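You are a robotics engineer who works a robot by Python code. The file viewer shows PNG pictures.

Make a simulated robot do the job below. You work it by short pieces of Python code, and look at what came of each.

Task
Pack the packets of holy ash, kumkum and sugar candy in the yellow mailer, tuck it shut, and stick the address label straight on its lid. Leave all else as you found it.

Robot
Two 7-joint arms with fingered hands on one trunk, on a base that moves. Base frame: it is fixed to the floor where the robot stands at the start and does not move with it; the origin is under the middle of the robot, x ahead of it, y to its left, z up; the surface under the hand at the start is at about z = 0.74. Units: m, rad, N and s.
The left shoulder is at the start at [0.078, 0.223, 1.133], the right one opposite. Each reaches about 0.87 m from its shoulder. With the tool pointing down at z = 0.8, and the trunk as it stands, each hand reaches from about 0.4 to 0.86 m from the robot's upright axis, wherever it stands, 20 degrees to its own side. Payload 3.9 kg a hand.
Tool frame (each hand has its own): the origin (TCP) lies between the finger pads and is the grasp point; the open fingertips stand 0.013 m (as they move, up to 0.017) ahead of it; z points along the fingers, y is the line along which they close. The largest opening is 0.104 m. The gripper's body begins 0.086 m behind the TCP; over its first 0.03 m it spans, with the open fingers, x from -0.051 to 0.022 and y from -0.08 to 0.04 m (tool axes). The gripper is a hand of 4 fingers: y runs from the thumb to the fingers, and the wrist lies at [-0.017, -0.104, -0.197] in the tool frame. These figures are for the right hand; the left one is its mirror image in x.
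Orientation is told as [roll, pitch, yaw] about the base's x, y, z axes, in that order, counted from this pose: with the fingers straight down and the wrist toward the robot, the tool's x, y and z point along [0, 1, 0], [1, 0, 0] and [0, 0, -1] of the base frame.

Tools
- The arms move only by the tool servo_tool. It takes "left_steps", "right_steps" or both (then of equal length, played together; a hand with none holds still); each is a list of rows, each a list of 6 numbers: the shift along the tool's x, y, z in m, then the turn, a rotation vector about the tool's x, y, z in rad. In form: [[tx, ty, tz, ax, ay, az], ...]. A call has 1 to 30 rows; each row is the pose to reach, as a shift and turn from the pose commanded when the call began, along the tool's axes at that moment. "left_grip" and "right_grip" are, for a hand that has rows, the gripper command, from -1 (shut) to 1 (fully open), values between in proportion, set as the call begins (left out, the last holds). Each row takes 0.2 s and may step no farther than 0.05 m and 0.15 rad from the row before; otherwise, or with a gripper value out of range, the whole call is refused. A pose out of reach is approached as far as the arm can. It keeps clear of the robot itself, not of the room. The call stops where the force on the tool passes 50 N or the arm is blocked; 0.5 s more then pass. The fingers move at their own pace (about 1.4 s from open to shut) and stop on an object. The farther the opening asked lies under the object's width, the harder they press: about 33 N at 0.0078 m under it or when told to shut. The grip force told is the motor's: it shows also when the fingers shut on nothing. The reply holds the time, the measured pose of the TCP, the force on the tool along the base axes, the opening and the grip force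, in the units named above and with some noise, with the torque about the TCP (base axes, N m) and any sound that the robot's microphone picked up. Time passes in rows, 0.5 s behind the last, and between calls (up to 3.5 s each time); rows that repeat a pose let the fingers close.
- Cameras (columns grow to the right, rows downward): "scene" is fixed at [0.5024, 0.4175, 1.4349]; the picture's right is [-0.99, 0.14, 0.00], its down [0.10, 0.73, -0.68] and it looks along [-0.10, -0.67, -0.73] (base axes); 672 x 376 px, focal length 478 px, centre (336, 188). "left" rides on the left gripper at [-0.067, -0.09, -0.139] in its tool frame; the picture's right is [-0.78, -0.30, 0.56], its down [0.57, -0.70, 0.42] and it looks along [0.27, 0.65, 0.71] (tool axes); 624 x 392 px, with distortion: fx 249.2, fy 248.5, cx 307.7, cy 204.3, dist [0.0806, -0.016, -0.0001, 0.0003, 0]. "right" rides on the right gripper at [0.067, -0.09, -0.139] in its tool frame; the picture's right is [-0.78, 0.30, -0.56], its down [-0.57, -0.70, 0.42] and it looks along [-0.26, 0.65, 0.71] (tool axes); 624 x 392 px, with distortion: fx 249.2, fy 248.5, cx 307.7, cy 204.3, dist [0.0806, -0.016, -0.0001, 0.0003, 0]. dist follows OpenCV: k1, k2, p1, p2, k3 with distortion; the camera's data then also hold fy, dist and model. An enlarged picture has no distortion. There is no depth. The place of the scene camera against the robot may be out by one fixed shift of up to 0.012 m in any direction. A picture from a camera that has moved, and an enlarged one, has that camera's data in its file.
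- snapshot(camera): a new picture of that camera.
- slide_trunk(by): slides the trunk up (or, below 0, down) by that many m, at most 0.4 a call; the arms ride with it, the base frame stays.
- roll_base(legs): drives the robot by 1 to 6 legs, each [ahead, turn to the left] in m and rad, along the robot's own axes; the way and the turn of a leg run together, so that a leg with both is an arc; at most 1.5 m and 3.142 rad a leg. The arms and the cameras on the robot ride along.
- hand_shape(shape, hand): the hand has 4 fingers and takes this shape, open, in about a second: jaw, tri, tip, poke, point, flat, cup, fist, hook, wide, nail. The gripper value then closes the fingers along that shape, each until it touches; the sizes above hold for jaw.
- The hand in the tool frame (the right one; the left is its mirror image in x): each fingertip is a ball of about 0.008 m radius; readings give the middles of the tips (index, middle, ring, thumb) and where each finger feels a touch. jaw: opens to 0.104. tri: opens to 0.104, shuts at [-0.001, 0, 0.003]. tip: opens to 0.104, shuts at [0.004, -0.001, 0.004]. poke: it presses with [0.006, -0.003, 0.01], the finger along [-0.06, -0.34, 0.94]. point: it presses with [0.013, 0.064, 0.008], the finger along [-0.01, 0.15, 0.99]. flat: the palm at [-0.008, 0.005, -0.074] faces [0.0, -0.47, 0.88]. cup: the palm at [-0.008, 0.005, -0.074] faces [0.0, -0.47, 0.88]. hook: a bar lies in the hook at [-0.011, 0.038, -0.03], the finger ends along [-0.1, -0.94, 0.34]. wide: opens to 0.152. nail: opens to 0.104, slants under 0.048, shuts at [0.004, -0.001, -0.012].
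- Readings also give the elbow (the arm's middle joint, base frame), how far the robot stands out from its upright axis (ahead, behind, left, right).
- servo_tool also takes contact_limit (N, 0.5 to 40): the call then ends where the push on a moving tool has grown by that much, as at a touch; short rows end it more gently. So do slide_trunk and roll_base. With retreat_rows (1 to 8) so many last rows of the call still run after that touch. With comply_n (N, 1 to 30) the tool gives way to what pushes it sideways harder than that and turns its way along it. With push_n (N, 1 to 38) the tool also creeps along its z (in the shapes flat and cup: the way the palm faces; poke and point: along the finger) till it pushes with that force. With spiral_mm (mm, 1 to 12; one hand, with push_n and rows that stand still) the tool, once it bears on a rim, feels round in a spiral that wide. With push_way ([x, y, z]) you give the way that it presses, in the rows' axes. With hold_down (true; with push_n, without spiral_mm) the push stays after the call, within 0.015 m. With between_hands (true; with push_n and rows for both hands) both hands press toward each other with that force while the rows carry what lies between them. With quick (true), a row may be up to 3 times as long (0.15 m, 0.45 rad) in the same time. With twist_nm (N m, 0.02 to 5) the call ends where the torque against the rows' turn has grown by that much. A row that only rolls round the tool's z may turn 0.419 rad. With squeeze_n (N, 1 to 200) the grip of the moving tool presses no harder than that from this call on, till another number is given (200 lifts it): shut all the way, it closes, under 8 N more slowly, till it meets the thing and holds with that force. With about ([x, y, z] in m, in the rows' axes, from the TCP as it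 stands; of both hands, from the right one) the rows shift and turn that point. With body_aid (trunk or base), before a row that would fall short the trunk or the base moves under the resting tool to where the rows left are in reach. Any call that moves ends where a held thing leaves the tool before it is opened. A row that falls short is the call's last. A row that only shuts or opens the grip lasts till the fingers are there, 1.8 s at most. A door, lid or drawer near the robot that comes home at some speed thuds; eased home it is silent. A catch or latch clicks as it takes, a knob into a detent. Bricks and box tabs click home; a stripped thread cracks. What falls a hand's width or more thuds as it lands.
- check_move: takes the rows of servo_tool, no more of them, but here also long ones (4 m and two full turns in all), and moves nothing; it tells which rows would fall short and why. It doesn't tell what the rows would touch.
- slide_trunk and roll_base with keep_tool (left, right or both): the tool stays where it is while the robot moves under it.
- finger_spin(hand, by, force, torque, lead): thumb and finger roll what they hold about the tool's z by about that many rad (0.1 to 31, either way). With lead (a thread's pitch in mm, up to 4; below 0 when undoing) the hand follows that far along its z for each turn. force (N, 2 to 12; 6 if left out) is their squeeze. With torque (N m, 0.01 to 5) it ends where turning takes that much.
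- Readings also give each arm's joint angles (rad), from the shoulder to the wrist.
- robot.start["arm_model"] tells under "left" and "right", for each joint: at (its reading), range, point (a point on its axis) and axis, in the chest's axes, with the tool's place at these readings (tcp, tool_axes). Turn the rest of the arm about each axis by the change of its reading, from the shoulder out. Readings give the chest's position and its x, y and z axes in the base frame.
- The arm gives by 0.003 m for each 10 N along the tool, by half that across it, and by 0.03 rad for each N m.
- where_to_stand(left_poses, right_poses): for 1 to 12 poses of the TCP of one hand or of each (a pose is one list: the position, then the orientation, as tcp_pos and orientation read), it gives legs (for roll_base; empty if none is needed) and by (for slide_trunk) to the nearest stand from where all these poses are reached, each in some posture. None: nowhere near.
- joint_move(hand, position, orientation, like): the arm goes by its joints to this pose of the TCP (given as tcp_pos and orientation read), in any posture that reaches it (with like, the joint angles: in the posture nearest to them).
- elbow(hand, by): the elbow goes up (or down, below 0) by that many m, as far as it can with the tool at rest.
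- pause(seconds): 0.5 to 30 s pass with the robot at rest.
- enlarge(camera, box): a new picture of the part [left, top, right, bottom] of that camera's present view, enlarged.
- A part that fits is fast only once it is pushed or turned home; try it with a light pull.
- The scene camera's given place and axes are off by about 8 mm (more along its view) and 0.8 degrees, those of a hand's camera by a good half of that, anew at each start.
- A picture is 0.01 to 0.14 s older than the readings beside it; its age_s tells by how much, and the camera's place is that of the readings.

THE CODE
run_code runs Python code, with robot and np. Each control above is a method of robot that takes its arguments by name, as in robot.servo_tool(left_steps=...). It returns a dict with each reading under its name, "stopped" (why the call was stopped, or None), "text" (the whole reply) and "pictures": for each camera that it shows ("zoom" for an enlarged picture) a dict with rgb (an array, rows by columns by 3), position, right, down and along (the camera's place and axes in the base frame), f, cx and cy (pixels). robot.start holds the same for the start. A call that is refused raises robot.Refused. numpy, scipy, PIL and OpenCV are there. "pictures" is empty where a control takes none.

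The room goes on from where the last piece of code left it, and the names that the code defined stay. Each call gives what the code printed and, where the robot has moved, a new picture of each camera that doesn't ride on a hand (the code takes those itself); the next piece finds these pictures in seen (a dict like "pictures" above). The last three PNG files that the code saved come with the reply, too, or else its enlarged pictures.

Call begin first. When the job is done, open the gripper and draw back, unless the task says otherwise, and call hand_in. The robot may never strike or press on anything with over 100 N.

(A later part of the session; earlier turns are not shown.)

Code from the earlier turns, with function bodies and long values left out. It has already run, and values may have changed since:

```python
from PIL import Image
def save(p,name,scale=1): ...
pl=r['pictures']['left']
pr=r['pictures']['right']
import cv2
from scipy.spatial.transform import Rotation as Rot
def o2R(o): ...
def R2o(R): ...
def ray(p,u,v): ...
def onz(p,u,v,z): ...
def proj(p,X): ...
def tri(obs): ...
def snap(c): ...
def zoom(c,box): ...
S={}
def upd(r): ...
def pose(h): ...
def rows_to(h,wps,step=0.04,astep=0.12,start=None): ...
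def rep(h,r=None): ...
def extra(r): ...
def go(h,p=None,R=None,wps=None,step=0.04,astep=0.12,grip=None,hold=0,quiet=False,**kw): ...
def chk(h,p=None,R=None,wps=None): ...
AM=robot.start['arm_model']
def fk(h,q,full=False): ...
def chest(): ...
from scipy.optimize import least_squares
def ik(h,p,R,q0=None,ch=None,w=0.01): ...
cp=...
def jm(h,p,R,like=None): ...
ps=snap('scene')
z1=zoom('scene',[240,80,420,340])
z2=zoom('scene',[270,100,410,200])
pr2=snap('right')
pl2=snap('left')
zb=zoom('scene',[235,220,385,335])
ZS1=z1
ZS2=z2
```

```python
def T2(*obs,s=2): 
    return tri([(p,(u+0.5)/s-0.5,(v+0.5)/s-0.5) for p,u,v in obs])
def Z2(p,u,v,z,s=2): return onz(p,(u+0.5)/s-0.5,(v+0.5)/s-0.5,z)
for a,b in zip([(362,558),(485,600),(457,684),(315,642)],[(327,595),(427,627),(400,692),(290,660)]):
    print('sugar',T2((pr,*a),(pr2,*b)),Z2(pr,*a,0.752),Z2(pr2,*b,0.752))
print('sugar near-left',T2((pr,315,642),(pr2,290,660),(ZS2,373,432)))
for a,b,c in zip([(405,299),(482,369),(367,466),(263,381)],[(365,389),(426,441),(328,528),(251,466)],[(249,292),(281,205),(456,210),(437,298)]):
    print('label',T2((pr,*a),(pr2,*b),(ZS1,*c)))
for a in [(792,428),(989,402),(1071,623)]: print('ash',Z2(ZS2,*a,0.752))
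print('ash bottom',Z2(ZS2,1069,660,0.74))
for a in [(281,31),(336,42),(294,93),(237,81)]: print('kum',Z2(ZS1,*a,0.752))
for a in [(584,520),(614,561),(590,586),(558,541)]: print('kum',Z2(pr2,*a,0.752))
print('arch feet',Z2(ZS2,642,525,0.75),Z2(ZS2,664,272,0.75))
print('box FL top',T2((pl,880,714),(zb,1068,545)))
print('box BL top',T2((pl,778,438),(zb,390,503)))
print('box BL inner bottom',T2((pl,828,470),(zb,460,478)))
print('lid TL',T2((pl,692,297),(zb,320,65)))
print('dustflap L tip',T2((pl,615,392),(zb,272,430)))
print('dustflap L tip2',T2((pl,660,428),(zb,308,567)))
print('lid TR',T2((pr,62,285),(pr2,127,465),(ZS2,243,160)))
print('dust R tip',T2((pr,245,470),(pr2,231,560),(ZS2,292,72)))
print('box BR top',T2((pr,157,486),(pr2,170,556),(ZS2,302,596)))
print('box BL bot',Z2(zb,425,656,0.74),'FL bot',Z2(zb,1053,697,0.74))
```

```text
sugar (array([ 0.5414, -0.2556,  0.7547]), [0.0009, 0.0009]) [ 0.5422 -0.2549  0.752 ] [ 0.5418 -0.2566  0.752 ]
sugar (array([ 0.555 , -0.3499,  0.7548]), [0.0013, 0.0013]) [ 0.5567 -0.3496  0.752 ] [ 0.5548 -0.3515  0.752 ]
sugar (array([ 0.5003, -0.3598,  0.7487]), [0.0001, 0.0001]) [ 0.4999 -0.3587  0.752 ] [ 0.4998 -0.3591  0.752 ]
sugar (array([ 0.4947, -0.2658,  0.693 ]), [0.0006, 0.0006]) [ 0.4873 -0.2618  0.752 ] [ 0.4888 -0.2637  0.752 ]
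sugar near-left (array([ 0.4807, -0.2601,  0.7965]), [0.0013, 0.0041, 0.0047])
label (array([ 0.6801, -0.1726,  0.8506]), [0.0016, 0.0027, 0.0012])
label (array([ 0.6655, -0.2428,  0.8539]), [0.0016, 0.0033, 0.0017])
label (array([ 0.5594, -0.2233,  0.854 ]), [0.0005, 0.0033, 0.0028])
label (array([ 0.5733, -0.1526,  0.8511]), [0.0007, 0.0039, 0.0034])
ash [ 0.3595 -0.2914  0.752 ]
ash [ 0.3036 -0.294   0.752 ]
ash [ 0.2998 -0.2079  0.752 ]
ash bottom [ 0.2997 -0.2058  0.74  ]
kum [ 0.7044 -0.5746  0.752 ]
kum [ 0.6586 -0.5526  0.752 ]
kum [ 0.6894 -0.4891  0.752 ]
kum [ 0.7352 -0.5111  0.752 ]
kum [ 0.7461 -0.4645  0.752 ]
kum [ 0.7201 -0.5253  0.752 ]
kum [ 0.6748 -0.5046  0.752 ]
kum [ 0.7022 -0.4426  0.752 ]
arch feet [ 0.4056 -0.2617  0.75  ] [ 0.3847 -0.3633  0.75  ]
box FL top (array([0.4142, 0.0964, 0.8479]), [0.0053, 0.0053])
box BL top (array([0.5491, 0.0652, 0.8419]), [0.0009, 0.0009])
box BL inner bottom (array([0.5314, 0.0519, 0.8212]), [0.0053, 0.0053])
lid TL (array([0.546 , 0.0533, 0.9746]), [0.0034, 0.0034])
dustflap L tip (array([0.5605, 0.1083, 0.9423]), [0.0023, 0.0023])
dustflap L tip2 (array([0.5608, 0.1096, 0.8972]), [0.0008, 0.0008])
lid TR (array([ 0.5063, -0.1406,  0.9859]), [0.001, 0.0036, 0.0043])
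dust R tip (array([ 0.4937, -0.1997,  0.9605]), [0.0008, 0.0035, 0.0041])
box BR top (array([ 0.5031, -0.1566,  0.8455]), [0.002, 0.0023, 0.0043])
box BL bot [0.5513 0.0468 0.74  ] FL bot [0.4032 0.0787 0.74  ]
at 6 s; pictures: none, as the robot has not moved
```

```python
for a,b in zip([(237,81),(281,31),(336,42),(294,93)],[(584,520),(614,561),(590,586),(558,541)]):
    print('kum',T2((ZS1,*a),(pr2,*b)))
print('table far-left corner',T2((ps,44,704),(pr2,285,171),(pr,296,57)))
print('board corner',T2((ZS1,437,94),(pr2,500,623),(pr,572,599)))
print('sheet corner',T2((ps,505,116),(pr2,669,735),(pr,768,740)))
print('arch foot',T2((ZS2,642,525),(pr2,157,742),(pr,136,750)))
print('printer FL top',T2((ZS1,197,318),(pr2,368,362),(pr,409,268)))
print(pr['position'],pr2['position'],pr['along'],pr2['along'])
```

```text
kum (array([ 0.7186, -0.4445,  0.801 ]), [0.0001, 0.0001])
kum (array([ 0.6897, -0.4959,  0.8073]), [0.0017, 0.0017])
kum (array([ 0.6486, -0.4775,  0.8064]), [0.0025, 0.0025])
kum (array([ 0.6769, -0.4238,  0.8019]), [0.0012, 0.0012])
table far-left corner (array([0.91  , 0.0612, 0.7705]), [0.0013, 0.0029, 0.0017])
board corner (array([ 0.5717, -0.3976,  0.8083]), [0.0007, 0.003, 0.0032])
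sheet corner (array([ 0.5614, -0.6252,  0.7955]), [0.0025, 0.0045, 0.0061])
arch foot (array([ 0.4161, -0.2226,  0.7898]), [0.0049, 0.0028, 0.0024])
printer FL top (array([ 0.7085, -0.1583,  0.8475]), [0.0005, 0.0018, 0.0013])
[ 0.4347 -0.2381  1.157 ] [ 0.4351 -0.2389  1.3063] [ 0.6486 -0.2643 -0.7138] [ 0.6481 -0.2653 -0.7138]
at 6 s; pictures: none, as the robot has not moved
```

```python
r=upd(robot.slide_trunk(by=0.10)); rep('right')
V={'pr':pr,'pr2':pr2}
tg=[([0.50,-0.40,1.12],[0,0,0]),([0.45,-0.25,1.12],[0,0.1,0.3]),([0.48,-0.12,1.16],[0,0,0.3]),([0.60,-0.45,1.10],[0,0,0.2]),([0.45,-0.50,1.10],[0,0,0.6])]
chk('right',wps=[(p,o2R(o)) for p,o in tg])
```

```text
right pos [ 0.5237 -0.3036  1.2675] ori [0.001 0.001 0.   ] F [-0.6, 0.4, 0.4] w 0.1036 gf 0.1 stopped: None
every row is in reach
right fingertips at the last pose, as now bent (base frame): [[0.492, -0.459, 1.098], [0.506, -0.478, 1.097], [0.519, -0.497, 1.101], [0.4, -0.536, 1.1]]
at 7 s; pictures: scene
```

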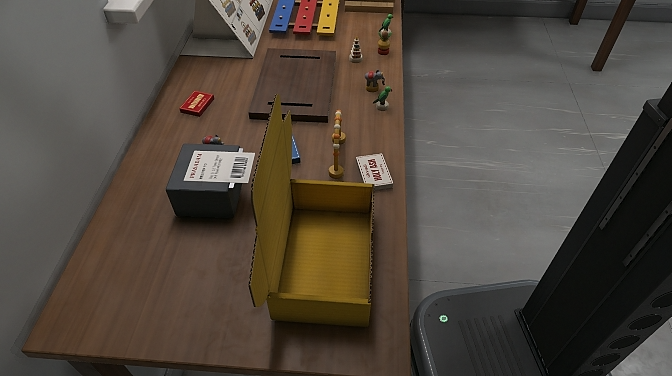

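```python
VP={}
def view(h,name,box=None):
    r=upd(robot.pause(seconds=0.5))
    p=snap(h); p['tcp']=pose(h); p['hand']=h; V[name]=p
    if box is not None:
        z=zoom(h,box); z['tcp']=pose(h); z['hand']=h; V[name+'z']=z
    return p
for i,(p,o) in enumerate(tg):
    go('right',p,o2R(o))
    view('right','a%d'%i,[0,110,400,392])
def mosaic(names,fn,cols=2,scale=1):
    ims=[V[n]['rgb'] for n in names]
    while len(ims)%cols: ims.append(np.zeros_like(ims[0]))
    m=np.vstack([np.hstack(ims[i:i+cols]) for i in range(0,len(ims),cols)])
    save({'rgb':m},fn,scale)
mosaic(['a0','a1','a2','a3','a4'],'m.png')
mosaic(['a0z','a1z','a2z','a3z','a4z'],'m2.png')
print({k:v for k,v in V['a0z'].items() if k!='rgb'})
```

```text
right pos [ 0.4989 -0.4011  1.1216] ori [0.001 0.001 0.   ] F [-0.3, -0.3, 0.0] w 0.1037 gf 0.2 stopped: None
  >> right joints allow a turn about the tool's z of: [1.222, -3.491]
right pos [ 0.45   -0.2513  1.1163] ori [-0.003  0.095  0.297] F [0.3, 1.0, 0.1] w 0.1037 gf 0.0 stopped: None
  >> right joints allow a turn about the tool's z of: [0.873, -3.84]
right pos [ 0.4803 -0.1188  1.1621] ori [-0.006  0.004  0.302] F [-1.0, 0.7, -0.3] w 0.1037 gf 0.0 stopped: None
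  >> right joints allow a turn about the tool's z of: [0.524, -4.014]
right pos [ 0.6001 -0.4517  1.099 ] ori [0.009 0.004 0.205] F [-1.1, -0.4, 0.3] w 0.1037 gf 0.1 stopped: None
  >> right joints allow a turn about the tool's z of: [2.793, -1.396]
right pos [ 0.4496 -0.5006  1.0988] ori [-0.004  0.     0.6  ] F [-0.3, 0.7, 0.4] w 0.1037 gf 0.2 stopped: None
  >> right joints allow a turn about the tool's z of: [4.538, -2.618]
{'position': array([ 0.4087, -0.3336,  1.2605]), 'right': array([ 0.2962, -0.7762,  0.5567]), 'down': array([-0.7013, -0.5723, -0.4249]), 'along': array([ 0.6484, -0.2646, -0.7138]), 'f': 355.1, 'cx': 449.6, 'cy': 131.8, 'age_s': 0.026, 'tcp': (array([ 0.499 , -0.401 ,  1.1213]), array([[ 0.   ,  1.   , -0.001],
       [ 1.   , -0.   ,  0.001],
       [ 0.001, -0.001, -1.   ]])), 'hand': 'right'}
at 18 s; pictures: scene, m.png, m2.png
```

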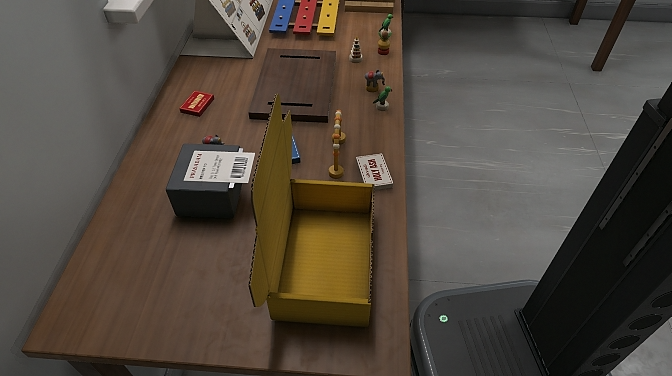

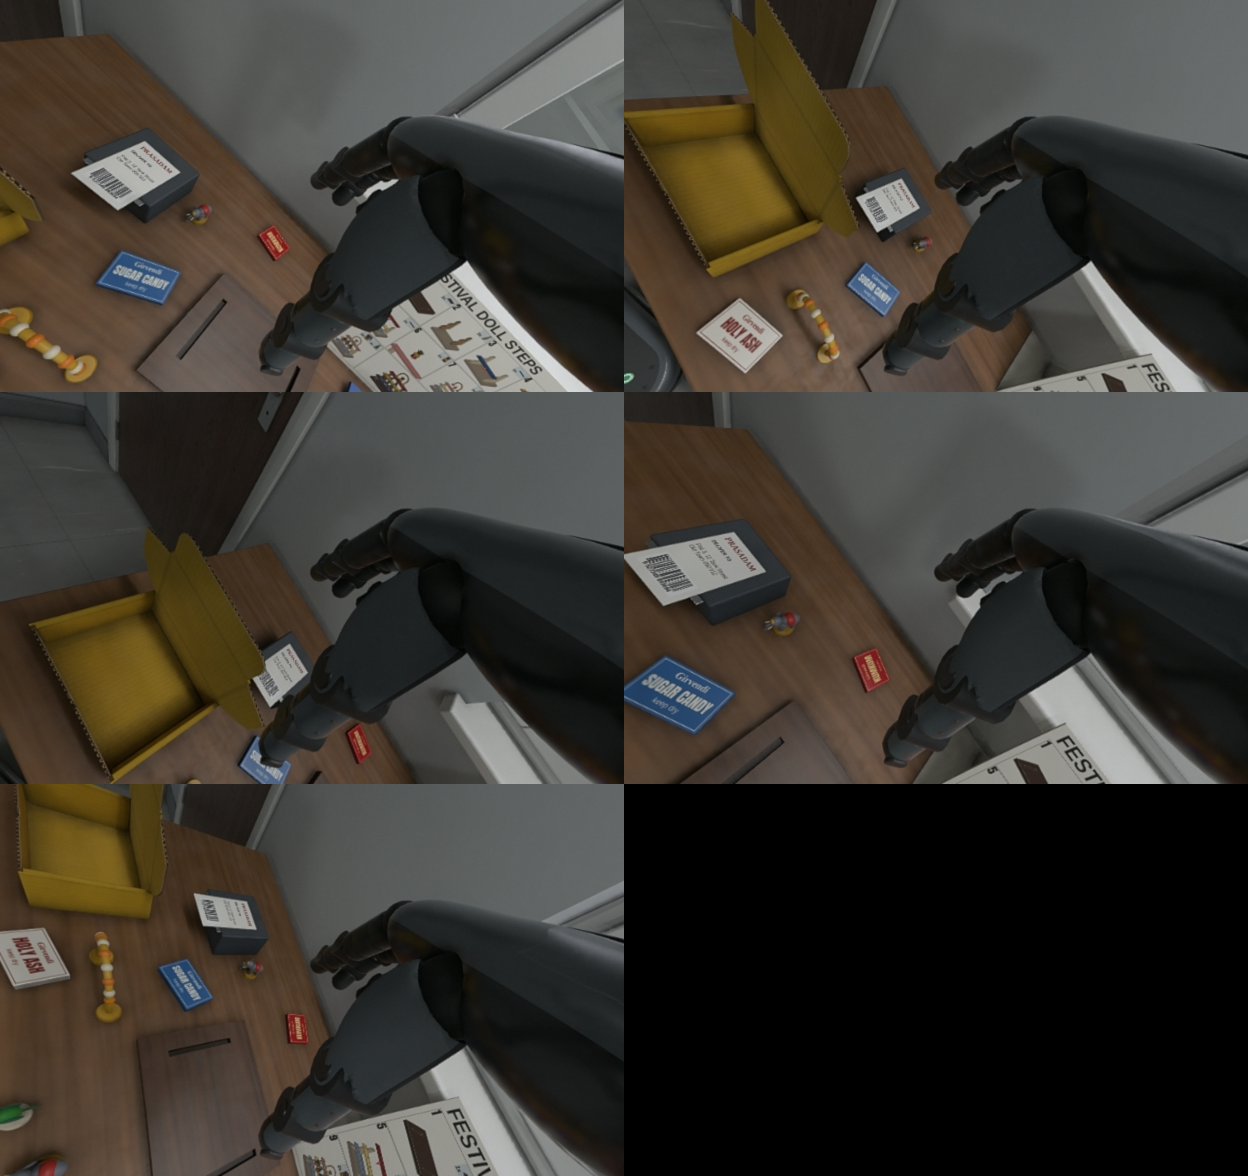

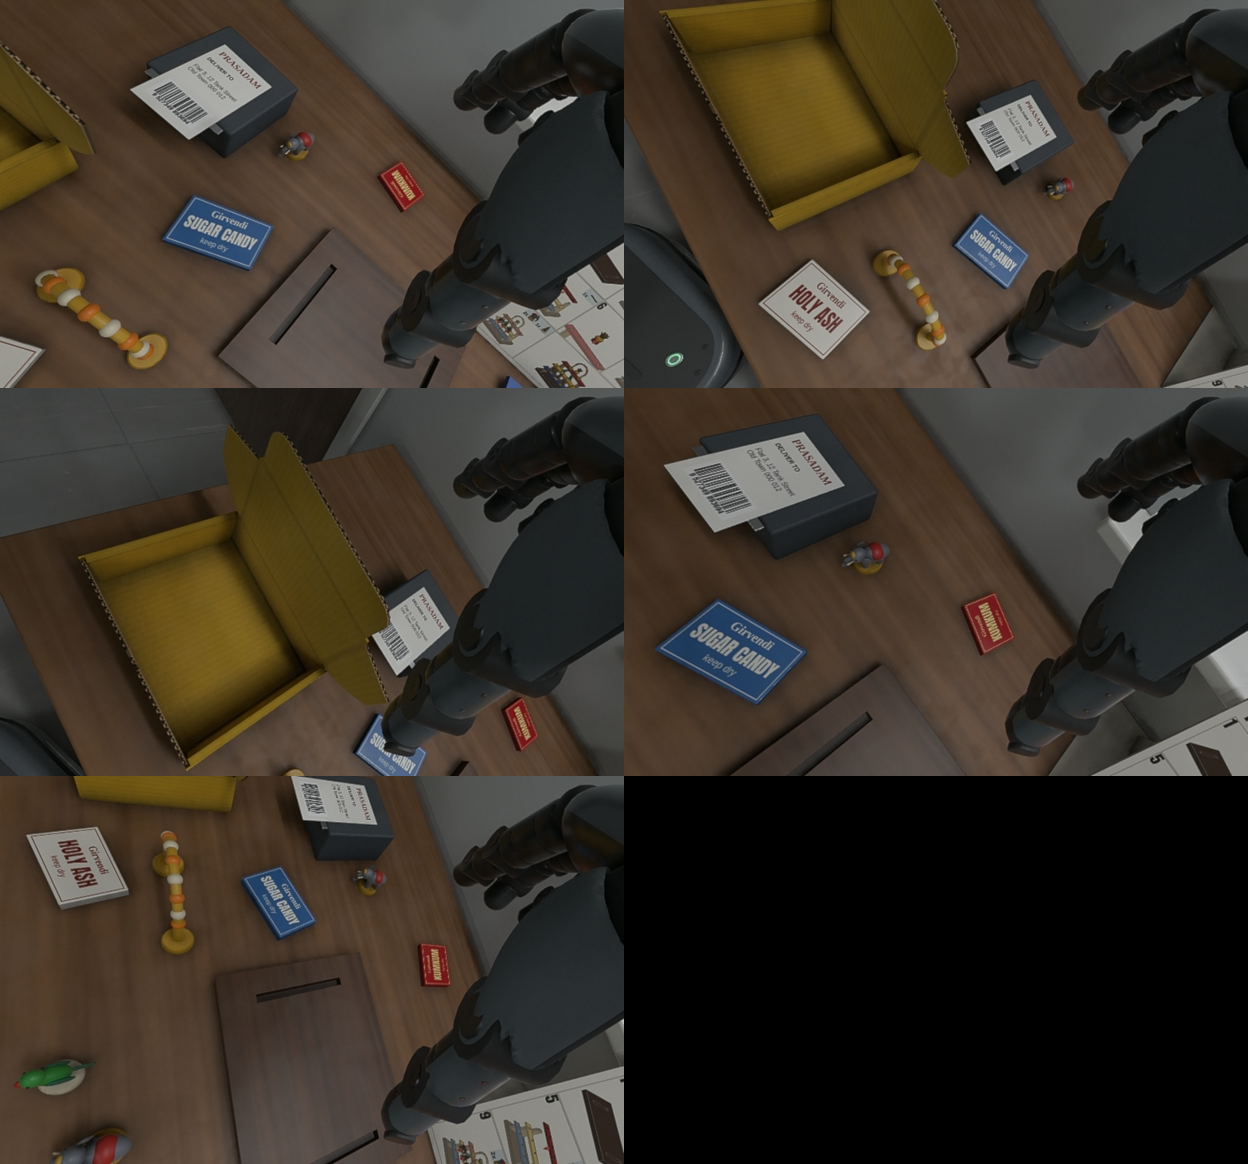

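```python
print(V['a0z']['rgb'].shape)
Hh=V['a0z']['rgb'].shape[0]
V['ZS1']=ZS1;V['ZS2']=ZS2;V['zb']=zb;V['ps']=ps;V['pl']=pl
for n in('pr','pr2'): V[n]['hand']='right'
V['pl']['hand']='left'
OBS={}
def add(vn,off,d,s=1):
    for k,(u,v) in d.items(): OBS.setdefault(k,{})[vn]=((u-off[0]+.5)/s-.5,(v-off[1]+.5)/s-.5)
add('a0z',(0,0),dict(lFL=(224,45),lFR=(272,87),lNR=(188,139),lNL=(130,90),sFL=(194,195),sFR=(273,226),sNR=(249,268),sNL=(162,238),k1=(401,162),k2=(424,193),k3=(402,209),k4=(378,176),bd=(332,229)))
add('a1z',(624,0),dict(lFL=(1029,95),lFR=(1057,136),lNR=(994,171),lNL=(967,123),sFL=(978,213),sFR=(1029,254),sNR=(1005,288),sNL=(953,244),aFL=(812,259),aFR=(870,311),aNR=(822,360),aNL=(759,304)))
add('a3z',(624,Hh),dict(lFL=(803,432),lFR=(845,485),lNR=(715,532),lNL=(664,466),sFL=(718,599),sFR=(806,652),sNR=(757,704),sNL=(656,648),k1=(994,593),k2=(1014,638),k3=(982,654),k4=(962,606),bd=(880,663)))
add('a4z',(0,2*Hh),dict(aFL=(96,827),aFR=(128,890),aNR=(61,906),aNL=(27,835),sFL=(280,866),sFR=(315,920),sNR=(279,936),sNL=(241,880),k1=(446,944),k2=(451,986),k3=(422,986),k4=(419,943)))
add('pr',(0,0),dict(lFL=(405,299),lFR=(482,369),lNR=(367,466),lNL=(263,381),sFL=(362,558),sFR=(485,600),sNR=(457,684),sNL=(315,642),tc=(296,57),bd=(572,599)),2)
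add('pr2',(0,0),dict(lFL=(365,389),lFR=(426,441),lNR=(328,528),lNL=(251,466),sFL=(327,595),sFR=(427,627),sNR=(400,692),sNL=(290,660),tc=(285,171),bd=(500,623),k1=(584,520),k2=(614,561),k3=(590,586),k4=(558,541)),2)
add('ZS1',(0,0),dict(lFL=(249,292),lFR=(281,205),lNR=(456,210),lNL=(437,298),k1=(237,81),k2=(281,31),k3=(336,42),k4=(294,93),bd=(437,94)),2)
add('ZS2',(0,0),dict(aFR=(792,428),aNR=(989,402),aNL=(1071,623),sNL=(373,432)),2)
add('ps',(0,0),dict(tc=(44,704)),2)
def cam_of(vn): return V[vn].get('hand','scene')
CAL={'scene':np.zeros(6),'left':np.zeros(6),'right':np.zeros(6)}
def corr(p,c):
    A=np.c_[p['right'],p['down'],p['along']]
    u,_,vt=np.linalg.svd(A);A=u@vt
    A2=A@Rot.from_rotvec(c[3:]).as_matrix()
    q=dict(p);q['position']=p['position']+A@c[:3];q['right'],q['down'],q['along']=A2.T
    return q
def C(p,cam=None): 
    if isinstance(p,str): p=V[p]
    return corr(p,CAL[cam or p.get('hand','scene')])
def bundle(cams=('scene','right'),verbose=True):
    keys=[k for k in OBS if len(OBS[k])>=2]
    X0=np.array([tri([(C(vn),*uv) for vn,uv in OBS[k].items()])[0] for k in keys])
    sig={'scene':np.r_[[0.012]*3,[0.012]*3],'left':np.r_[[0.004]*3,[0.007]*3],'right':np.r_[[0.004]*3,[0.007]*3]}
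    nc=6*len(cams)
    def f(x):
        cal=dict(CAL); 
        for i,c in enumerate(cams): cal[c]=x[6*i:6*i+6]
        X=x[nc:].reshape(-1,3); PV={vn:corr(V[vn],cal[cam_of(vn)]) for vn in {v for k in keys for v in OBS[k]}}
        res=[]
        for k,Xi in zip(keys,X):
            for vn,uv in OBS[k].items():
                res+=list((proj(PV[vn],Xi)[0]-uv)/max(0.8,PV[vn]['f']*0.002))
        for c in cams: res+=list(cal[c]/sig[c])
        return np.array(res)
    s=least_squares(f,np.r_[np.concatenate([CAL[c] for c in cams]),X0.ravel()],loss='soft_l1',x_scale=0.01)
    for i,c in enumerate(cams): CAL[c]=s.x[6*i:6*i+6].copy()
    P=dict(zip(keys,s.x[nc:].reshape(-1,3)))
    print('rms',np.sqrt(np.mean(s.fun**2)),CAL)
    if verbose:
        for k in keys: print(k,P[k],{vn:np.round(proj(C(vn),P[k])[0]-uv,1).tolist() for vn,uv in OBS[k].items()})
    return P
P=bundle()
```

```text
(388, 624, 3)
rms 0.8531197516987468 {'scene': array([-0.0187, -0.0028, -0.0153, -0.0221,  0.0079,  0.0056]), 'left': array([0., 0., 0., 0., 0., 0.]), 'right': array([ 0.0064, -0.0004,  0.002 , -0.0088,  0.0032,  0.0138])}
lFL [ 0.6998 -0.1761  0.8289] {'a0z': [0.8, -0.2], 'a1z': [0.5, -0.9], 'a3z': [-0.4, 0.3], 'pr': [-0.0, 0.9], 'pr2': [-0.6, -0.2], 'ZS1': [0.1, 0.3]}
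lFR [ 0.6854 -0.2511  0.8298] {'a0z': [0.3, -0.5], 'a1z': [-0.6, -0.1], 'a3z': [-0.3, 0.2], 'pr': [0.1, 0.5], 'pr2': [0.1, -0.0], 'ZS1': [-1.2, -0.5]}
lNR [ 0.5731 -0.2277  0.8293] {'a0z': [1.4, 0.3], 'a1z': [1.3, -0.9], 'a3z': [-0.5, 0.2], 'pr': [-0.2, 0.0], 'pr2': [-0.6, -0.1], 'ZS1': [-0.1, 0.8]}
lNL [ 0.5881 -0.1538  0.8296] {'a0z': [1.1, -0.1], 'a1z': [-1.2, -1.3], 'a3z': [-0.4, -0.1], 'pr': [1.1, 0.4], 'pr2': [-0.5, 0.5], 'ZS1': [-0.7, 0.2]}
sFL [ 0.542  -0.2593  0.7668] {'a0z': [0.3, 0.3], 'a1z': [1.4, -0.4], 'a3z': [-0.4, 0.4], 'a4z': [-0.2, 0.5], 'pr': [-0.1, -0.5], 'pr2': [-0.8, -0.5]}
sFR [ 0.5527 -0.3527  0.7685] {'a0z': [0.1, -0.3], 'a1z': [-0.5, 0.5], 'a3z': [-0.3, -1.1], 'a4z': [0.4, 0.5], 'pr': [0.6, 1.0], 'pr2': [-0.3, -0.2]}
sNR [ 0.499  -0.3587  0.7678] {'a0z': [1.0, 0.7], 'a1z': [1.3, 0.1], 'a3z': [-0.9, -0.6], 'a4z': [-0.1, 0.9], 'pr': [-0.2, -0.4], 'pr2': [-0.8, -0.3]}
sNL [ 0.4889 -0.2651  0.7657] {'a0z': [1.0, 0.8], 'a1z': [0.3, -0.1], 'a3z': [-0.1, 0.6], 'a4z': [0.4, -1.6], 'pr': [-0.1, -0.7], 'pr2': [-1.7, 0.2], 'ZS2': [0.1, 4.0]}
k1 [ 0.7393 -0.4662  0.7667] {'a0z': [0.3, -0.6], 'a3z': [-0.0, -0.3], 'a4z': [-1.8, 1.8], 'pr2': [0.0, -0.7], 'ZS1': [0.6, -0.9]}
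k2 [ 0.7117 -0.529   0.7624] {'a0z': [0.4, 1.6], 'a3z': [0.3, -1.0], 'a4z': [-1.3, -0.4], 'pr2': [0.2, 0.8], 'ZS1': [-0.9, 0.1]}
k3 [ 0.6664 -0.5059  0.7608] {'a0z': [1.0, 1.9], 'a3z': [-0.0, -0.2], 'a4z': [0.7, -1.1], 'pr2': [-1.0, 1.0], 'ZS1': [-0.1, 1.6]}
k4 [ 0.6949 -0.4438  0.7657] {'a0z': [1.1, -0.6], 'a3z': [-0.3, -0.1], 'a4z': [-0.1, 0.4], 'pr2': [-0.6, 0.0], 'ZS1': [0.8, 0.0]}
bd [ 0.5843 -0.4173  0.7728] {'a0z': [-0.6, -1.4], 'a3z': [0.4, 0.6], 'pr': [0.1, 0.2], 'pr2': [-0.0, -0.4], 'ZS1': [1.7, 0.0]}
aFL [ 0.3725 -0.1687  0.7689] {'a1z': [-0.6, 0.5], 'a4z': [1.0, -0.2]}
aFR [ 0.3766 -0.2527  0.7671] {'a1z': [-0.7, 0.1], 'a4z': [0.6, 0.1], 'ZS2': [0.6, -1.7]}
aNR [ 0.322  -0.2557  0.7653] {'a1z': [0.5, -0.7], 'a4z': [-0.9, 0.2], 'ZS2': [-0.1, -0.6]}
aNL [ 0.3188 -0.1717  0.769 ] {'a1z': [-0.6, -0.2], 'a4z': [0.4, 0.3], 'ZS2': [0.8, -3.3]}
tc [0.9412 0.0647 0.7513] {'pr': [0.1, 0.5], 'pr2': [-0.5, -0.3], 'ps': [-0.3, -0.3]}
at 18 s; pictures: none, as the robot has not moved
```

```python
save(V['a1z'],'m1.png',2); save(V['a2z'],'m2.png',2); save(V['a4'],'m3.png',2)
```

```text
at 18 s; pictures: m1.png, m2.png, m3.png
```

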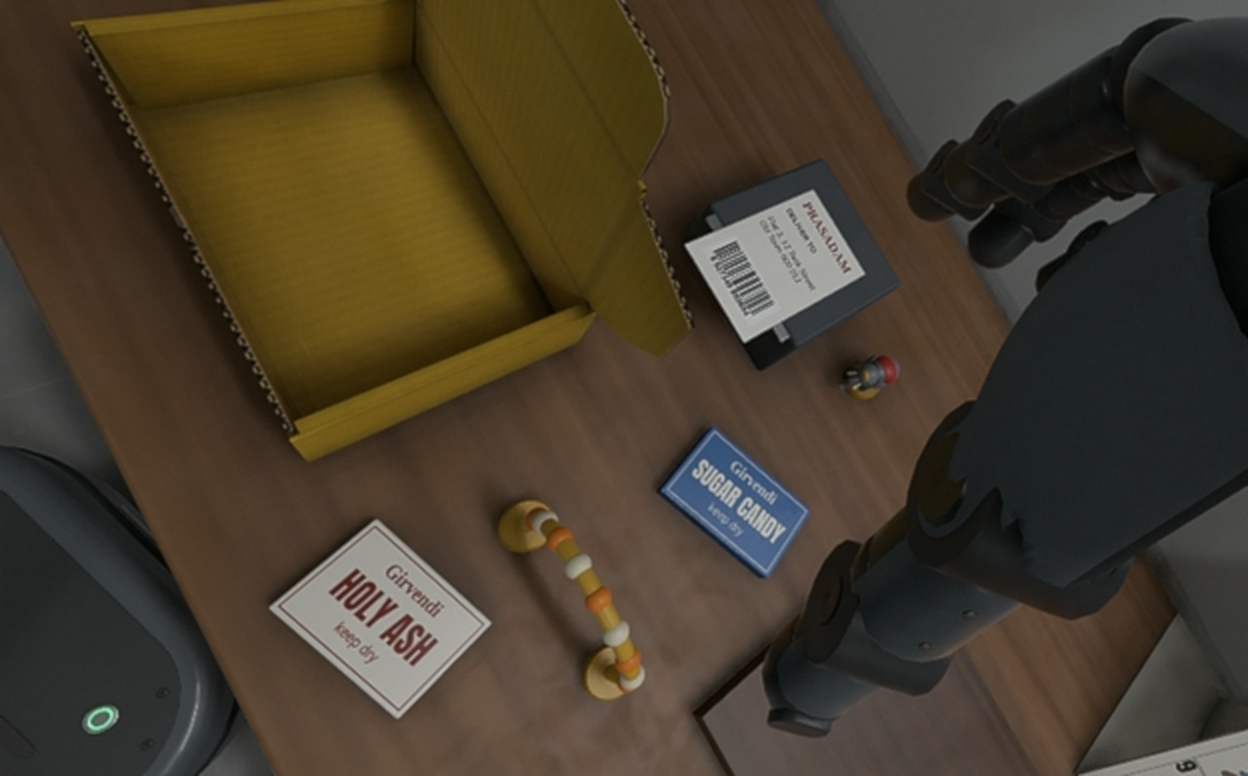

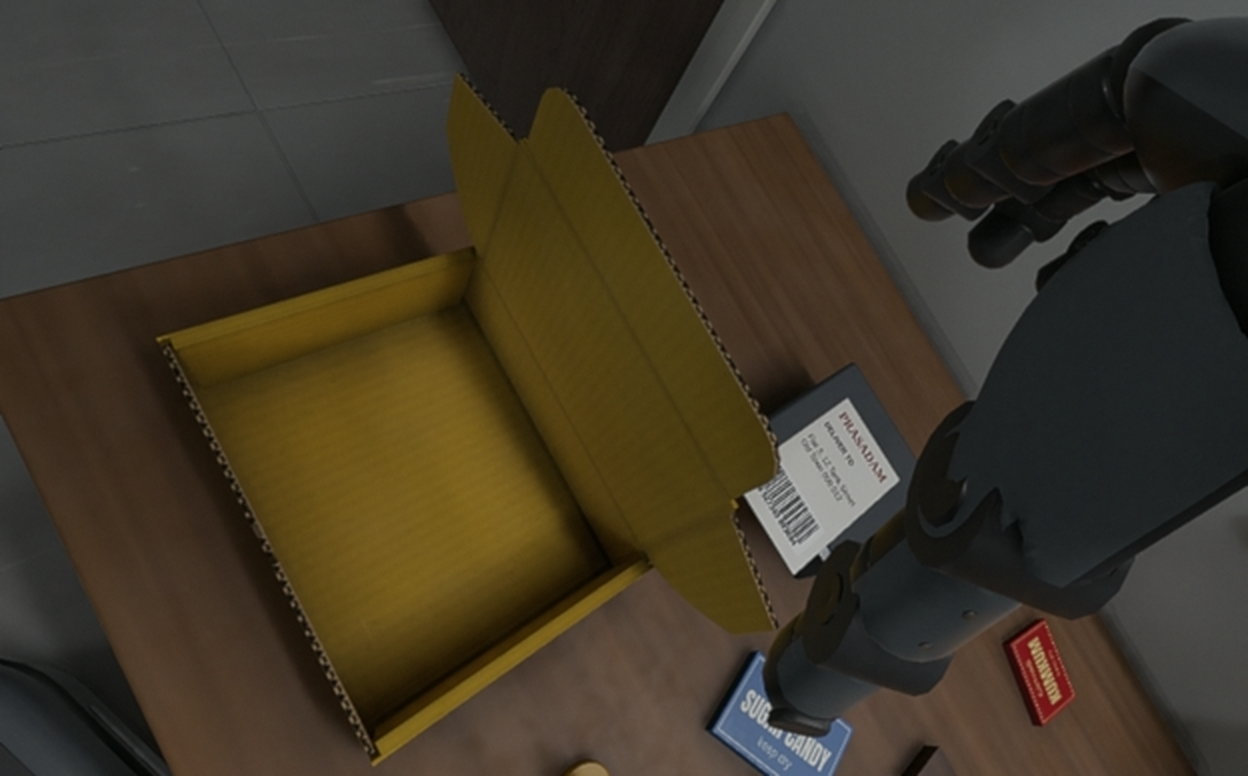

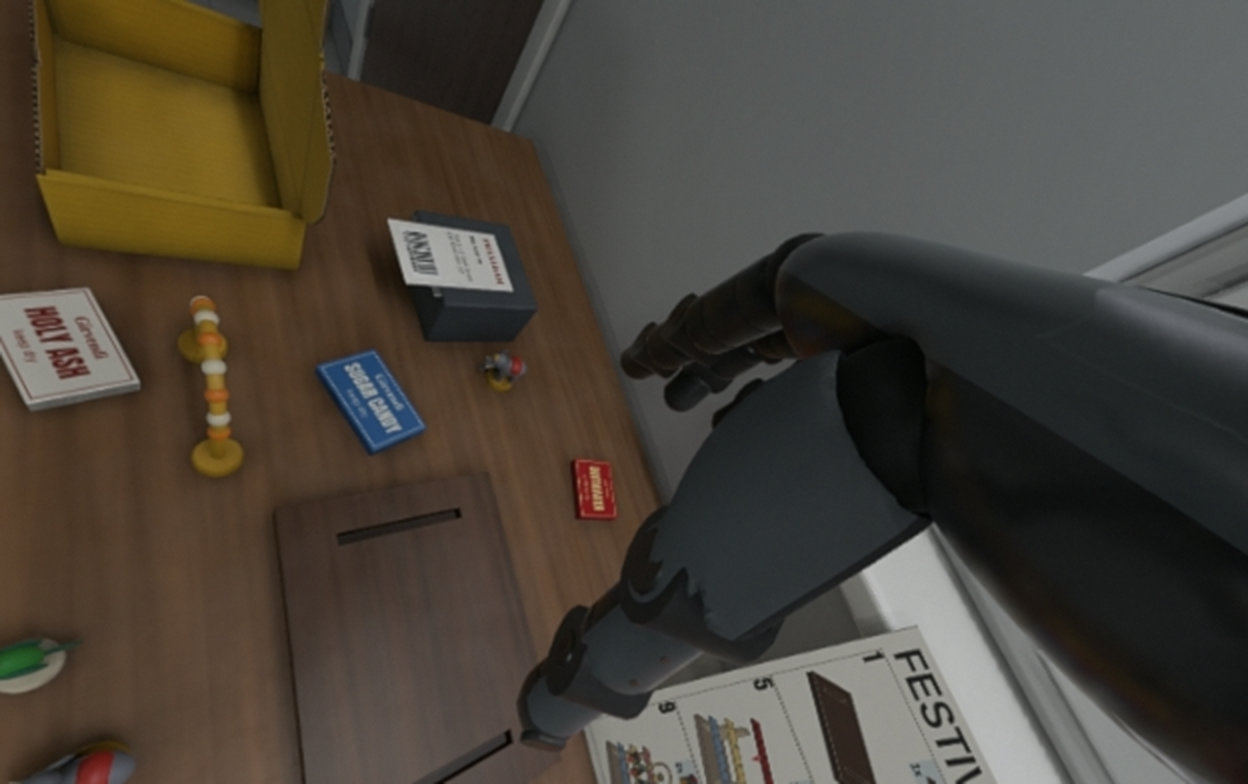

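```python
add('a1z',(0,0),dict(bFL=(73,23),bFR=(290,437),bBR=(594,314),bFRb=(308,461),bBRb=(578,341),iBL=(414,65),lidR=(642,184),dR1=(692,326),dR2=(660,355),bead2=(541,519),bead3=(559,539),bead4=(578,567),bead5=(598,600),bead6=(616,634),foot1=(524,524)),2)
add('a2z',(0,0),dict(bFL=(157,340),bFR=(373,764),bBR=(652,565),bBL=(473,247),iBL=(464,302),lidR=(735,503),lidL=(522,140),dR1=(776,627),dR2=(732,632),dL1=(459,75),tc=(788,113)),2)
add('a4',(0,0),dict(bFR=(37,175),bBR=(305,222),bFRb=(60,243),bBRb=(298,268),iBL=(259,93),bead2=(206,319),bead3=(210,340),bead4=(214,367),bead5=(217,396),bead6=(219,419),foot2=(217,455),tc=(531,141),lFL=(493,234),lFR=(513,291),lNR=(406,283),lNL=(388,219)),2)
add('zb',(0,0),dict(bFL=(1069,545),bBL=(388,503),lidL=(320,65),dL1=(272,430),dL2=(308,567)),2)
add('ZS2',(0,0),dict(bFR=(932,631),bBR=(302,594),lidR=(243,160),dR1=(292,72),bead2=(643,346),bead3=(646,274),bead4=(650,203),bead5=(654,143),bead6=(660,104),foot1=(642,525),foot2=(664,272)),2)
add('pl',(0,0),dict(bFL=(877,715),bBL=(778,438),lidL=(692,297),dL1=(615,392),dL2=(660,428),iBL=(828,470)),2)
P=bundle(('scene','right','left'))
```

```text
rms 1.8679380481368146 {'scene': array([-0.0106,  0.0074, -0.0003, -0.0242, -0.0003,  0.0047]), 'left': array([-0.0006,  0.0016, -0.0012, -0.0038, -0.0042, -0.0027]), 'right': array([-0.0019,  0.0083,  0.0146, -0.0063,  0.0011,  0.009 ])}
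lFL [ 0.6988 -0.1767  0.811 ] {'a0z': [1.0, -0.3], 'a1z': [0.6, -1.0], 'a3z': [-0.4, -0.0], 'pr': [-0.2, 1.1], 'pr2': [-0.7, -0.2], 'ZS1': [0.1, -0.1], 'a4': [-0.2, 1.3]}
lFR [ 0.6848 -0.2518  0.8119] {'a0z': [0.4, -0.5], 'a1z': [-0.6, -0.2], 'a3z': [-0.3, -0.1], 'pr': [-0.1, 0.7], 'pr2': [-0.1, 0.0], 'ZS1': [-1.2, -1.0], 'a4': [0.0, 0.6]}
lNR [ 0.5724 -0.229   0.8113] {'a0z': [1.6, 0.3], 'a1z': [1.4, -1.0], 'a3z': [-0.4, -0.2], 'pr': [-0.4, 0.3], 'pr2': [-0.9, -0.0], 'ZS1': [-0.2, 0.1], 'a4': [-0.1, 0.7]}
lNL [ 0.587  -0.155   0.8115] {'a0z': [1.4, -0.2], 'a1z': [-1.0, -1.4], 'a3z': [-0.3, -0.5], 'pr': [0.8, 0.7], 'pr2': [-0.8, 0.6], 'ZS1': [-0.8, -0.4], 'a4': [-0.5, 0.6]}
sFL [ 0.5412 -0.2611  0.7497] {'a0z': [0.6, 0.2], 'a1z': [1.7, -0.5], 'a3z': [-0.5, 0.0], 'a4z': [-0.1, 0.8], 'pr': [-0.2, -0.2], 'pr2': [-1.0, -0.3]}
sFR [ 0.5524 -0.3542  0.7513] {'a0z': [0.2, -0.4], 'a1z': [-0.3, 0.4], 'a3z': [-0.5, -1.5], 'a4z': [0.4, 0.8], 'pr': [0.5, 1.2], 'pr2': [-0.5, -0.1]}
sNR [ 0.4988 -0.3606  0.7508] {'a0z': [1.3, 0.6], 'a1z': [1.6, -0.1], 'a3z': [-1.0, -1.0], 'a4z': [0.0, 1.2], 'pr': [-0.3, -0.1], 'pr2': [-0.9, -0.1]}
sNL [ 0.4882 -0.2671  0.7476] {'a0z': [1.2, 0.7], 'a1z': [0.4, -0.3], 'a3z': [0.0, 0.2], 'a4z': [0.4, -1.0], 'pr': [-0.4, -0.3], 'pr2': [-2.0, 0.4], 'ZS2': [0.7, 1.5]}
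k1 [ 0.7405 -0.4672  0.7478] {'a0z': [0.3, -0.5], 'a3z': [-0.0, -0.5], 'a4z': [-1.8, 2.6], 'pr2': [-0.1, -0.6], 'ZS1': [0.7, -1.0]}
k2 [ 0.7133 -0.5297  0.7444] {'a0z': [0.4, 1.3], 'a3z': [0.2, -1.7], 'a4z': [-1.2, -0.2], 'pr2': [-0.0, 0.6], 'ZS1': [-1.0, -0.2]}
k3 [ 0.6674 -0.5071  0.7426] {'a0z': [1.0, 1.9], 'a3z': [-0.1, -0.5], 'a4z': [0.7, -0.6], 'pr2': [-1.2, 1.1], 'ZS1': [0.1, 1.0]}
k4 [ 0.6957 -0.4447  0.7472] {'a0z': [1.1, -0.6], 'a3z': [-0.3, -0.4], 'a4z': [-0.1, 1.0], 'pr2': [-0.8, 0.1], 'ZS1': [1.0, -0.3]}
bd [ 0.5848 -0.4191  0.7539] {'a0z': [-0.4, -1.3], 'a3z': [0.7, 0.3], 'pr': [-0.2, 0.4], 'pr2': [-0.2, -0.3], 'ZS1': [1.8, -0.5]}
aFL [ 0.371  -0.1713  0.752 ] {'a1z': [-0.4, 0.3], 'a4z': [0.5, -0.1]}
aFR [ 0.3757 -0.255   0.7495] {'a1z': [-0.6, -0.4], 'a4z': [0.3, 0.3], 'ZS2': [1.5, -5.3]}
aNR [ 0.3213 -0.2576  0.7465] {'a1z': [0.5, -2.0], 'a4z': [-1.0, 0.4], 'ZS2': [0.8, -2.2]}
aNL [ 0.3175 -0.1743  0.7513] {'a1z': [-0.3, -0.7], 'a4z': [0.0, 0.5], 'ZS2': [1.8, -7.0]}
tc [0.9398 0.0655 0.7329] {'pr': [0.3, 0.5], 'pr2': [-0.4, -0.4], 'ps': [0.1, -0.3], 'a2z': [-0.3, -0.8], 'a4': [0.4, 0.2]}
bFL [0.4199 0.1041 0.8089] {'a1z': [-1.2, -0.0], 'a2z': [1.2, -0.4], 'zb': [-1.0, 2.7], 'pl': [0.7, -0.1]}
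bFR [ 0.3681 -0.1223  0.8116] {'a1z': [-0.6, 0.4], 'a2z': [0.4, -1.5], 'a4': [-0.2, 0.4], 'ZS2': [0.9, -4.7]}
bBR [ 0.5132 -0.1563  0.808 ] {'a1z': [-0.3, -0.9], 'a2z': [0.6, 0.2], 'a4': [-1.0, 0.8], 'ZS2': [-1.8, -0.4]}
bFRb [ 0.3679 -0.1237  0.7438] {'a1z': [0.0, -0.0], 'a4': [-0.1, 0.0]}
bBRb [ 0.5142 -0.1576  0.7455] {'a1z': [0.1, -0.0], 'a4': [-0.1, 0.0]}
iBL [0.5571 0.0584 0.7484] {'a1z': [-0.0, -0.6], 'a2z': [0.6, 0.7], 'a4': [-1.6, 0.5], 'pl': [-0.4, 0.0]}
lidR [ 0.5168 -0.1427  0.9543] {'a1z': [-0.2, 0.3], 'a2z': [-0.2, -0.2], 'ZS2': [-5.5, -2.9]}
dR1 [ 0.5024 -0.2045  0.925 ] {'a1z': [-0.3, 0.4], 'a2z': [0.1, -0.4], 'ZS2': [-1.2, -2.0]}
dR2 [ 0.5014 -0.2037  0.8726] {'a1z': [-0.3, 0.1], 'a2z': [0.3, -0.1]}
bead2 [ 0.4215 -0.2303  0.7916] {'a1z': [0.6, 0.7], 'a4': [-0.3, -1.0], 'ZS2': [-1.9, 19.9]}
bead3 [ 0.4193 -0.2464  0.7929] {'a1z': [0.2, 2.9], 'a4': [0.1, -2.8], 'ZS2': [-3.7, 31.9]}
bead4 [ 0.415  -0.2678  0.789 ] {'a1z': [0.1, 6.1], 'a4': [0.2, -2.5], 'ZS2': [-3.4, 44.3]}
bead5 [ 0.4097 -0.291   0.7862] {'a1z': [0.0, 8.7], 'a4': [0.4, -2.1], 'ZS2': [-1.8, 47.9]}
bead6 [ 0.4048 -0.3108  0.7878] {'a1z': [-0.0, 8.4], 'a4': [0.5, -1.7], 'ZS2': [-1.2, 40.0]}
foot1 [ 0.4199 -0.2263  0.744 ] {'a1z': [0.2, -0.1], 'ZS2': [3.1, 0.4]}
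bBL [0.5651 0.0706 0.8085] {'a2z': [0.7, -0.0], 'zb': [2.4, -0.2], 'pl': [-0.2, 0.4]}
lidL [0.5618 0.0585 0.9549] {'a2z': [0.4, -0.2], 'zb': [0.5, -1.6], 'pl': [0.0, 0.5]}
dL1 [0.5762 0.1184 0.9234] {'a2z': [-0.2, 0.4], 'zb': [1.7, 2.2], 'pl': [-0.3, -1.0]}
foot2 [ 0.3996 -0.3236  0.7435] {'a4': [0.2, -0.0], 'ZS2': [2.6, 0.1]}
dL2 [0.5766 0.1193 0.8738] {'zb': [0.5, 0.4], 'pl': [0.0, -0.1]}
at 18 s; pictures: none, as the robot has not moved
```

```python
for k in list(OBS):
    if k.startswith('bead'): del OBS[k]
P=bundle(('scene','right','left'),verbose=False)
for k in P: print(k,P[k])
for uv in [(642,404),(643,346),(646,274),(650,203),(654,143)]:
    o,d=ray(C('ZS2'),uv[0]/2,uv[1]/2); 
print('beads',T2((C('a1z'),541,519),(C('ZS2'),643,346)),T2((C('a1z'),598,600),(C('ZS2'),654,143)),T2((C('a1z'),598,600),(C('a4'),210,340)),T2((C('ZS2'),654,143),(C('a4'),210,340)))
chk('right',wps=[([0.40,-0.30,1.0],o2R([0,0,0.05])),([0.345,-0.215,0.92],o2R([0,0,0.05])),([0.345,-0.215,0.75],o2R([0,0,0.05]))])
```

```text
rms 0.8312523725706791 {'scene': array([-0.0127,  0.009 , -0.0038, -0.0187,  0.0032,  0.001 ]), 'left': array([-0.0017,  0.0012, -0.0028, -0.0042, -0.0043, -0.0039]), 'right': array([-0.0011,  0.0067,  0.0129, -0.0071,  0.0012,  0.0075])}
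lFL [ 0.6981 -0.1766  0.8135]
lFR [ 0.6842 -0.2516  0.8145]
lNR [ 0.5718 -0.229   0.8142]
lNL [ 0.5864 -0.1551  0.8142]
sFL [ 0.5409 -0.2608  0.7515]
sFR [ 0.5522 -0.354   0.7535]
sNR [ 0.4986 -0.3604  0.7528]
sNL [ 0.4879 -0.267   0.7504]
k1 [ 0.7392 -0.4666  0.7519]
k2 [ 0.7119 -0.5292  0.7486]
k3 [ 0.6665 -0.5067  0.7466]
k4 [ 0.6945 -0.4444  0.7513]
bd [ 0.5841 -0.4186  0.7581]
aFL [ 0.3707 -0.1711  0.7535]
aFR [ 0.3754 -0.2552  0.7523]
aNR [ 0.3208 -0.2584  0.7505]
aNL [ 0.3171 -0.1744  0.7536]
tc [0.9385 0.0656 0.7346]
bFL [0.4194 0.104  0.8114]
bFR [ 0.3677 -0.1224  0.8141]
bBR [ 0.5127 -0.1564  0.811 ]
bFRb [ 0.3676 -0.1235  0.7454]
bBRb [ 0.514  -0.1573  0.7472]
iBL [0.5568 0.0586 0.75  ]
lidR [ 0.5163 -0.1424  0.9574]
dR1 [ 0.5018 -0.204   0.9285]
dR2 [ 0.5011 -0.2033  0.8755]
foot1 [ 0.4193 -0.226   0.7495]
bBL [0.5644 0.0708 0.811 ]
lidL [0.5616 0.0589 0.9567]
dL1 [0.5759 0.1189 0.9252]
foot2 [ 0.3988 -0.3246  0.7483]
dL2 [0.5761 0.1195 0.8757]
beads (array([ 0.4195, -0.2286,  0.8117]), [0.0004, 0.0004]) (array([ 0.4099, -0.2769,  0.8364]), [0.0001, 0.0001]) (array([ 0.4095, -0.2764,  0.8392]), [0.0001, 0.0001]) (array([ 0.4101, -0.2755,  0.8376]), [0.0002, 0.0002])
every row is in reach
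right fingertips at the last pose, as now bent (base frame): [[0.406, -0.199, 0.746], [0.408, -0.222, 0.745], [0.409, -0.246, 0.749], [0.288, -0.217, 0.748]]
at 18 s; pictures: scene
```

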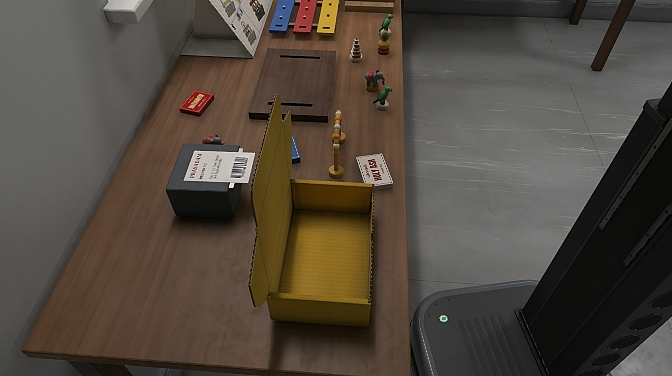

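```python
def gw(w): return float(np.clip(2*w/0.104-1,-1,1))
def tips(h):
    p,R=pose(h); return np.array(S[h+'_fingertips'])@R.T+p
Ra=o2R([0,-0.03,0.055])
go('right',wps=[([0.40,-0.32,1.0],Ra),([0.343,-0.205,0.90],Ra)],grip=gw(0.068),hold=2)
print(np.array(S['right_fingertips']),tips('right'))
view('right','b0',[100,150,500,392])
z=zoom('scene',[300,0,480,200]); V['sb0']=z
def draw(p,pts,fn,s=2,cam=None,lines=None):
    im=cv2.resize(np.ascontiguousarray(p['rgb']),None,fx=s,fy=s,interpolation=cv2.INTER_CUBIC)
    q=C(p,cam)
    if pts is not None and len(pts):
        for u,v in proj(q,np.array(pts)):
            if abs(u)<5000 and abs(v)<5000: cv2.circle(im,(int(round((u+.5)*s-.5)),int(round((v+.5)*s-.5))),3,(0,255,255),1)
    for L in lines or []:
        uv=(proj(q,np.array(L))+.5)*s-.5
        cv2.polylines(im,[np.round(uv).astype(np.int32)],False,(255,0,255),1,cv2.LINE_AA)
    Image.fromarray(im).save(fn)
draw(z,list(tips('right'))+list(P.values()),'m1.png')
draw(V['b0z'],list(tips('right'))+list(P.values()),'m2.png')
draw(V['b0'],list(tips('right'))+list(P.values()),'m3.png')
```

```text
right pos [ 0.3431 -0.2044  0.8976] ori [ 0.    -0.031  0.049] F [-1.0, -1.2, -0.5] w 0.0678 gf 0.0 stopped: None
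  >> left_mean force: [0.08, 0.22, 0.08] | right_mean force: [0.15, 0.16, -0.31] | right joints allow a turn about the tool's z of: [0.349, -5.236]
[[ 0.011   0.0417  0.0035]
 [-0.0108  0.0413  0.0037]
 [-0.0328  0.0419  0.0005]
 [-0.0002 -0.0426  0.0025]] [[ 0.3843 -0.1914  0.8954]
 [ 0.385  -0.2132  0.8952]
 [ 0.3866 -0.2351  0.8984]
 [ 0.3007 -0.2067  0.8938]]
at 21 s; pictures: scene, m1.png, m2.png, m3.png
```

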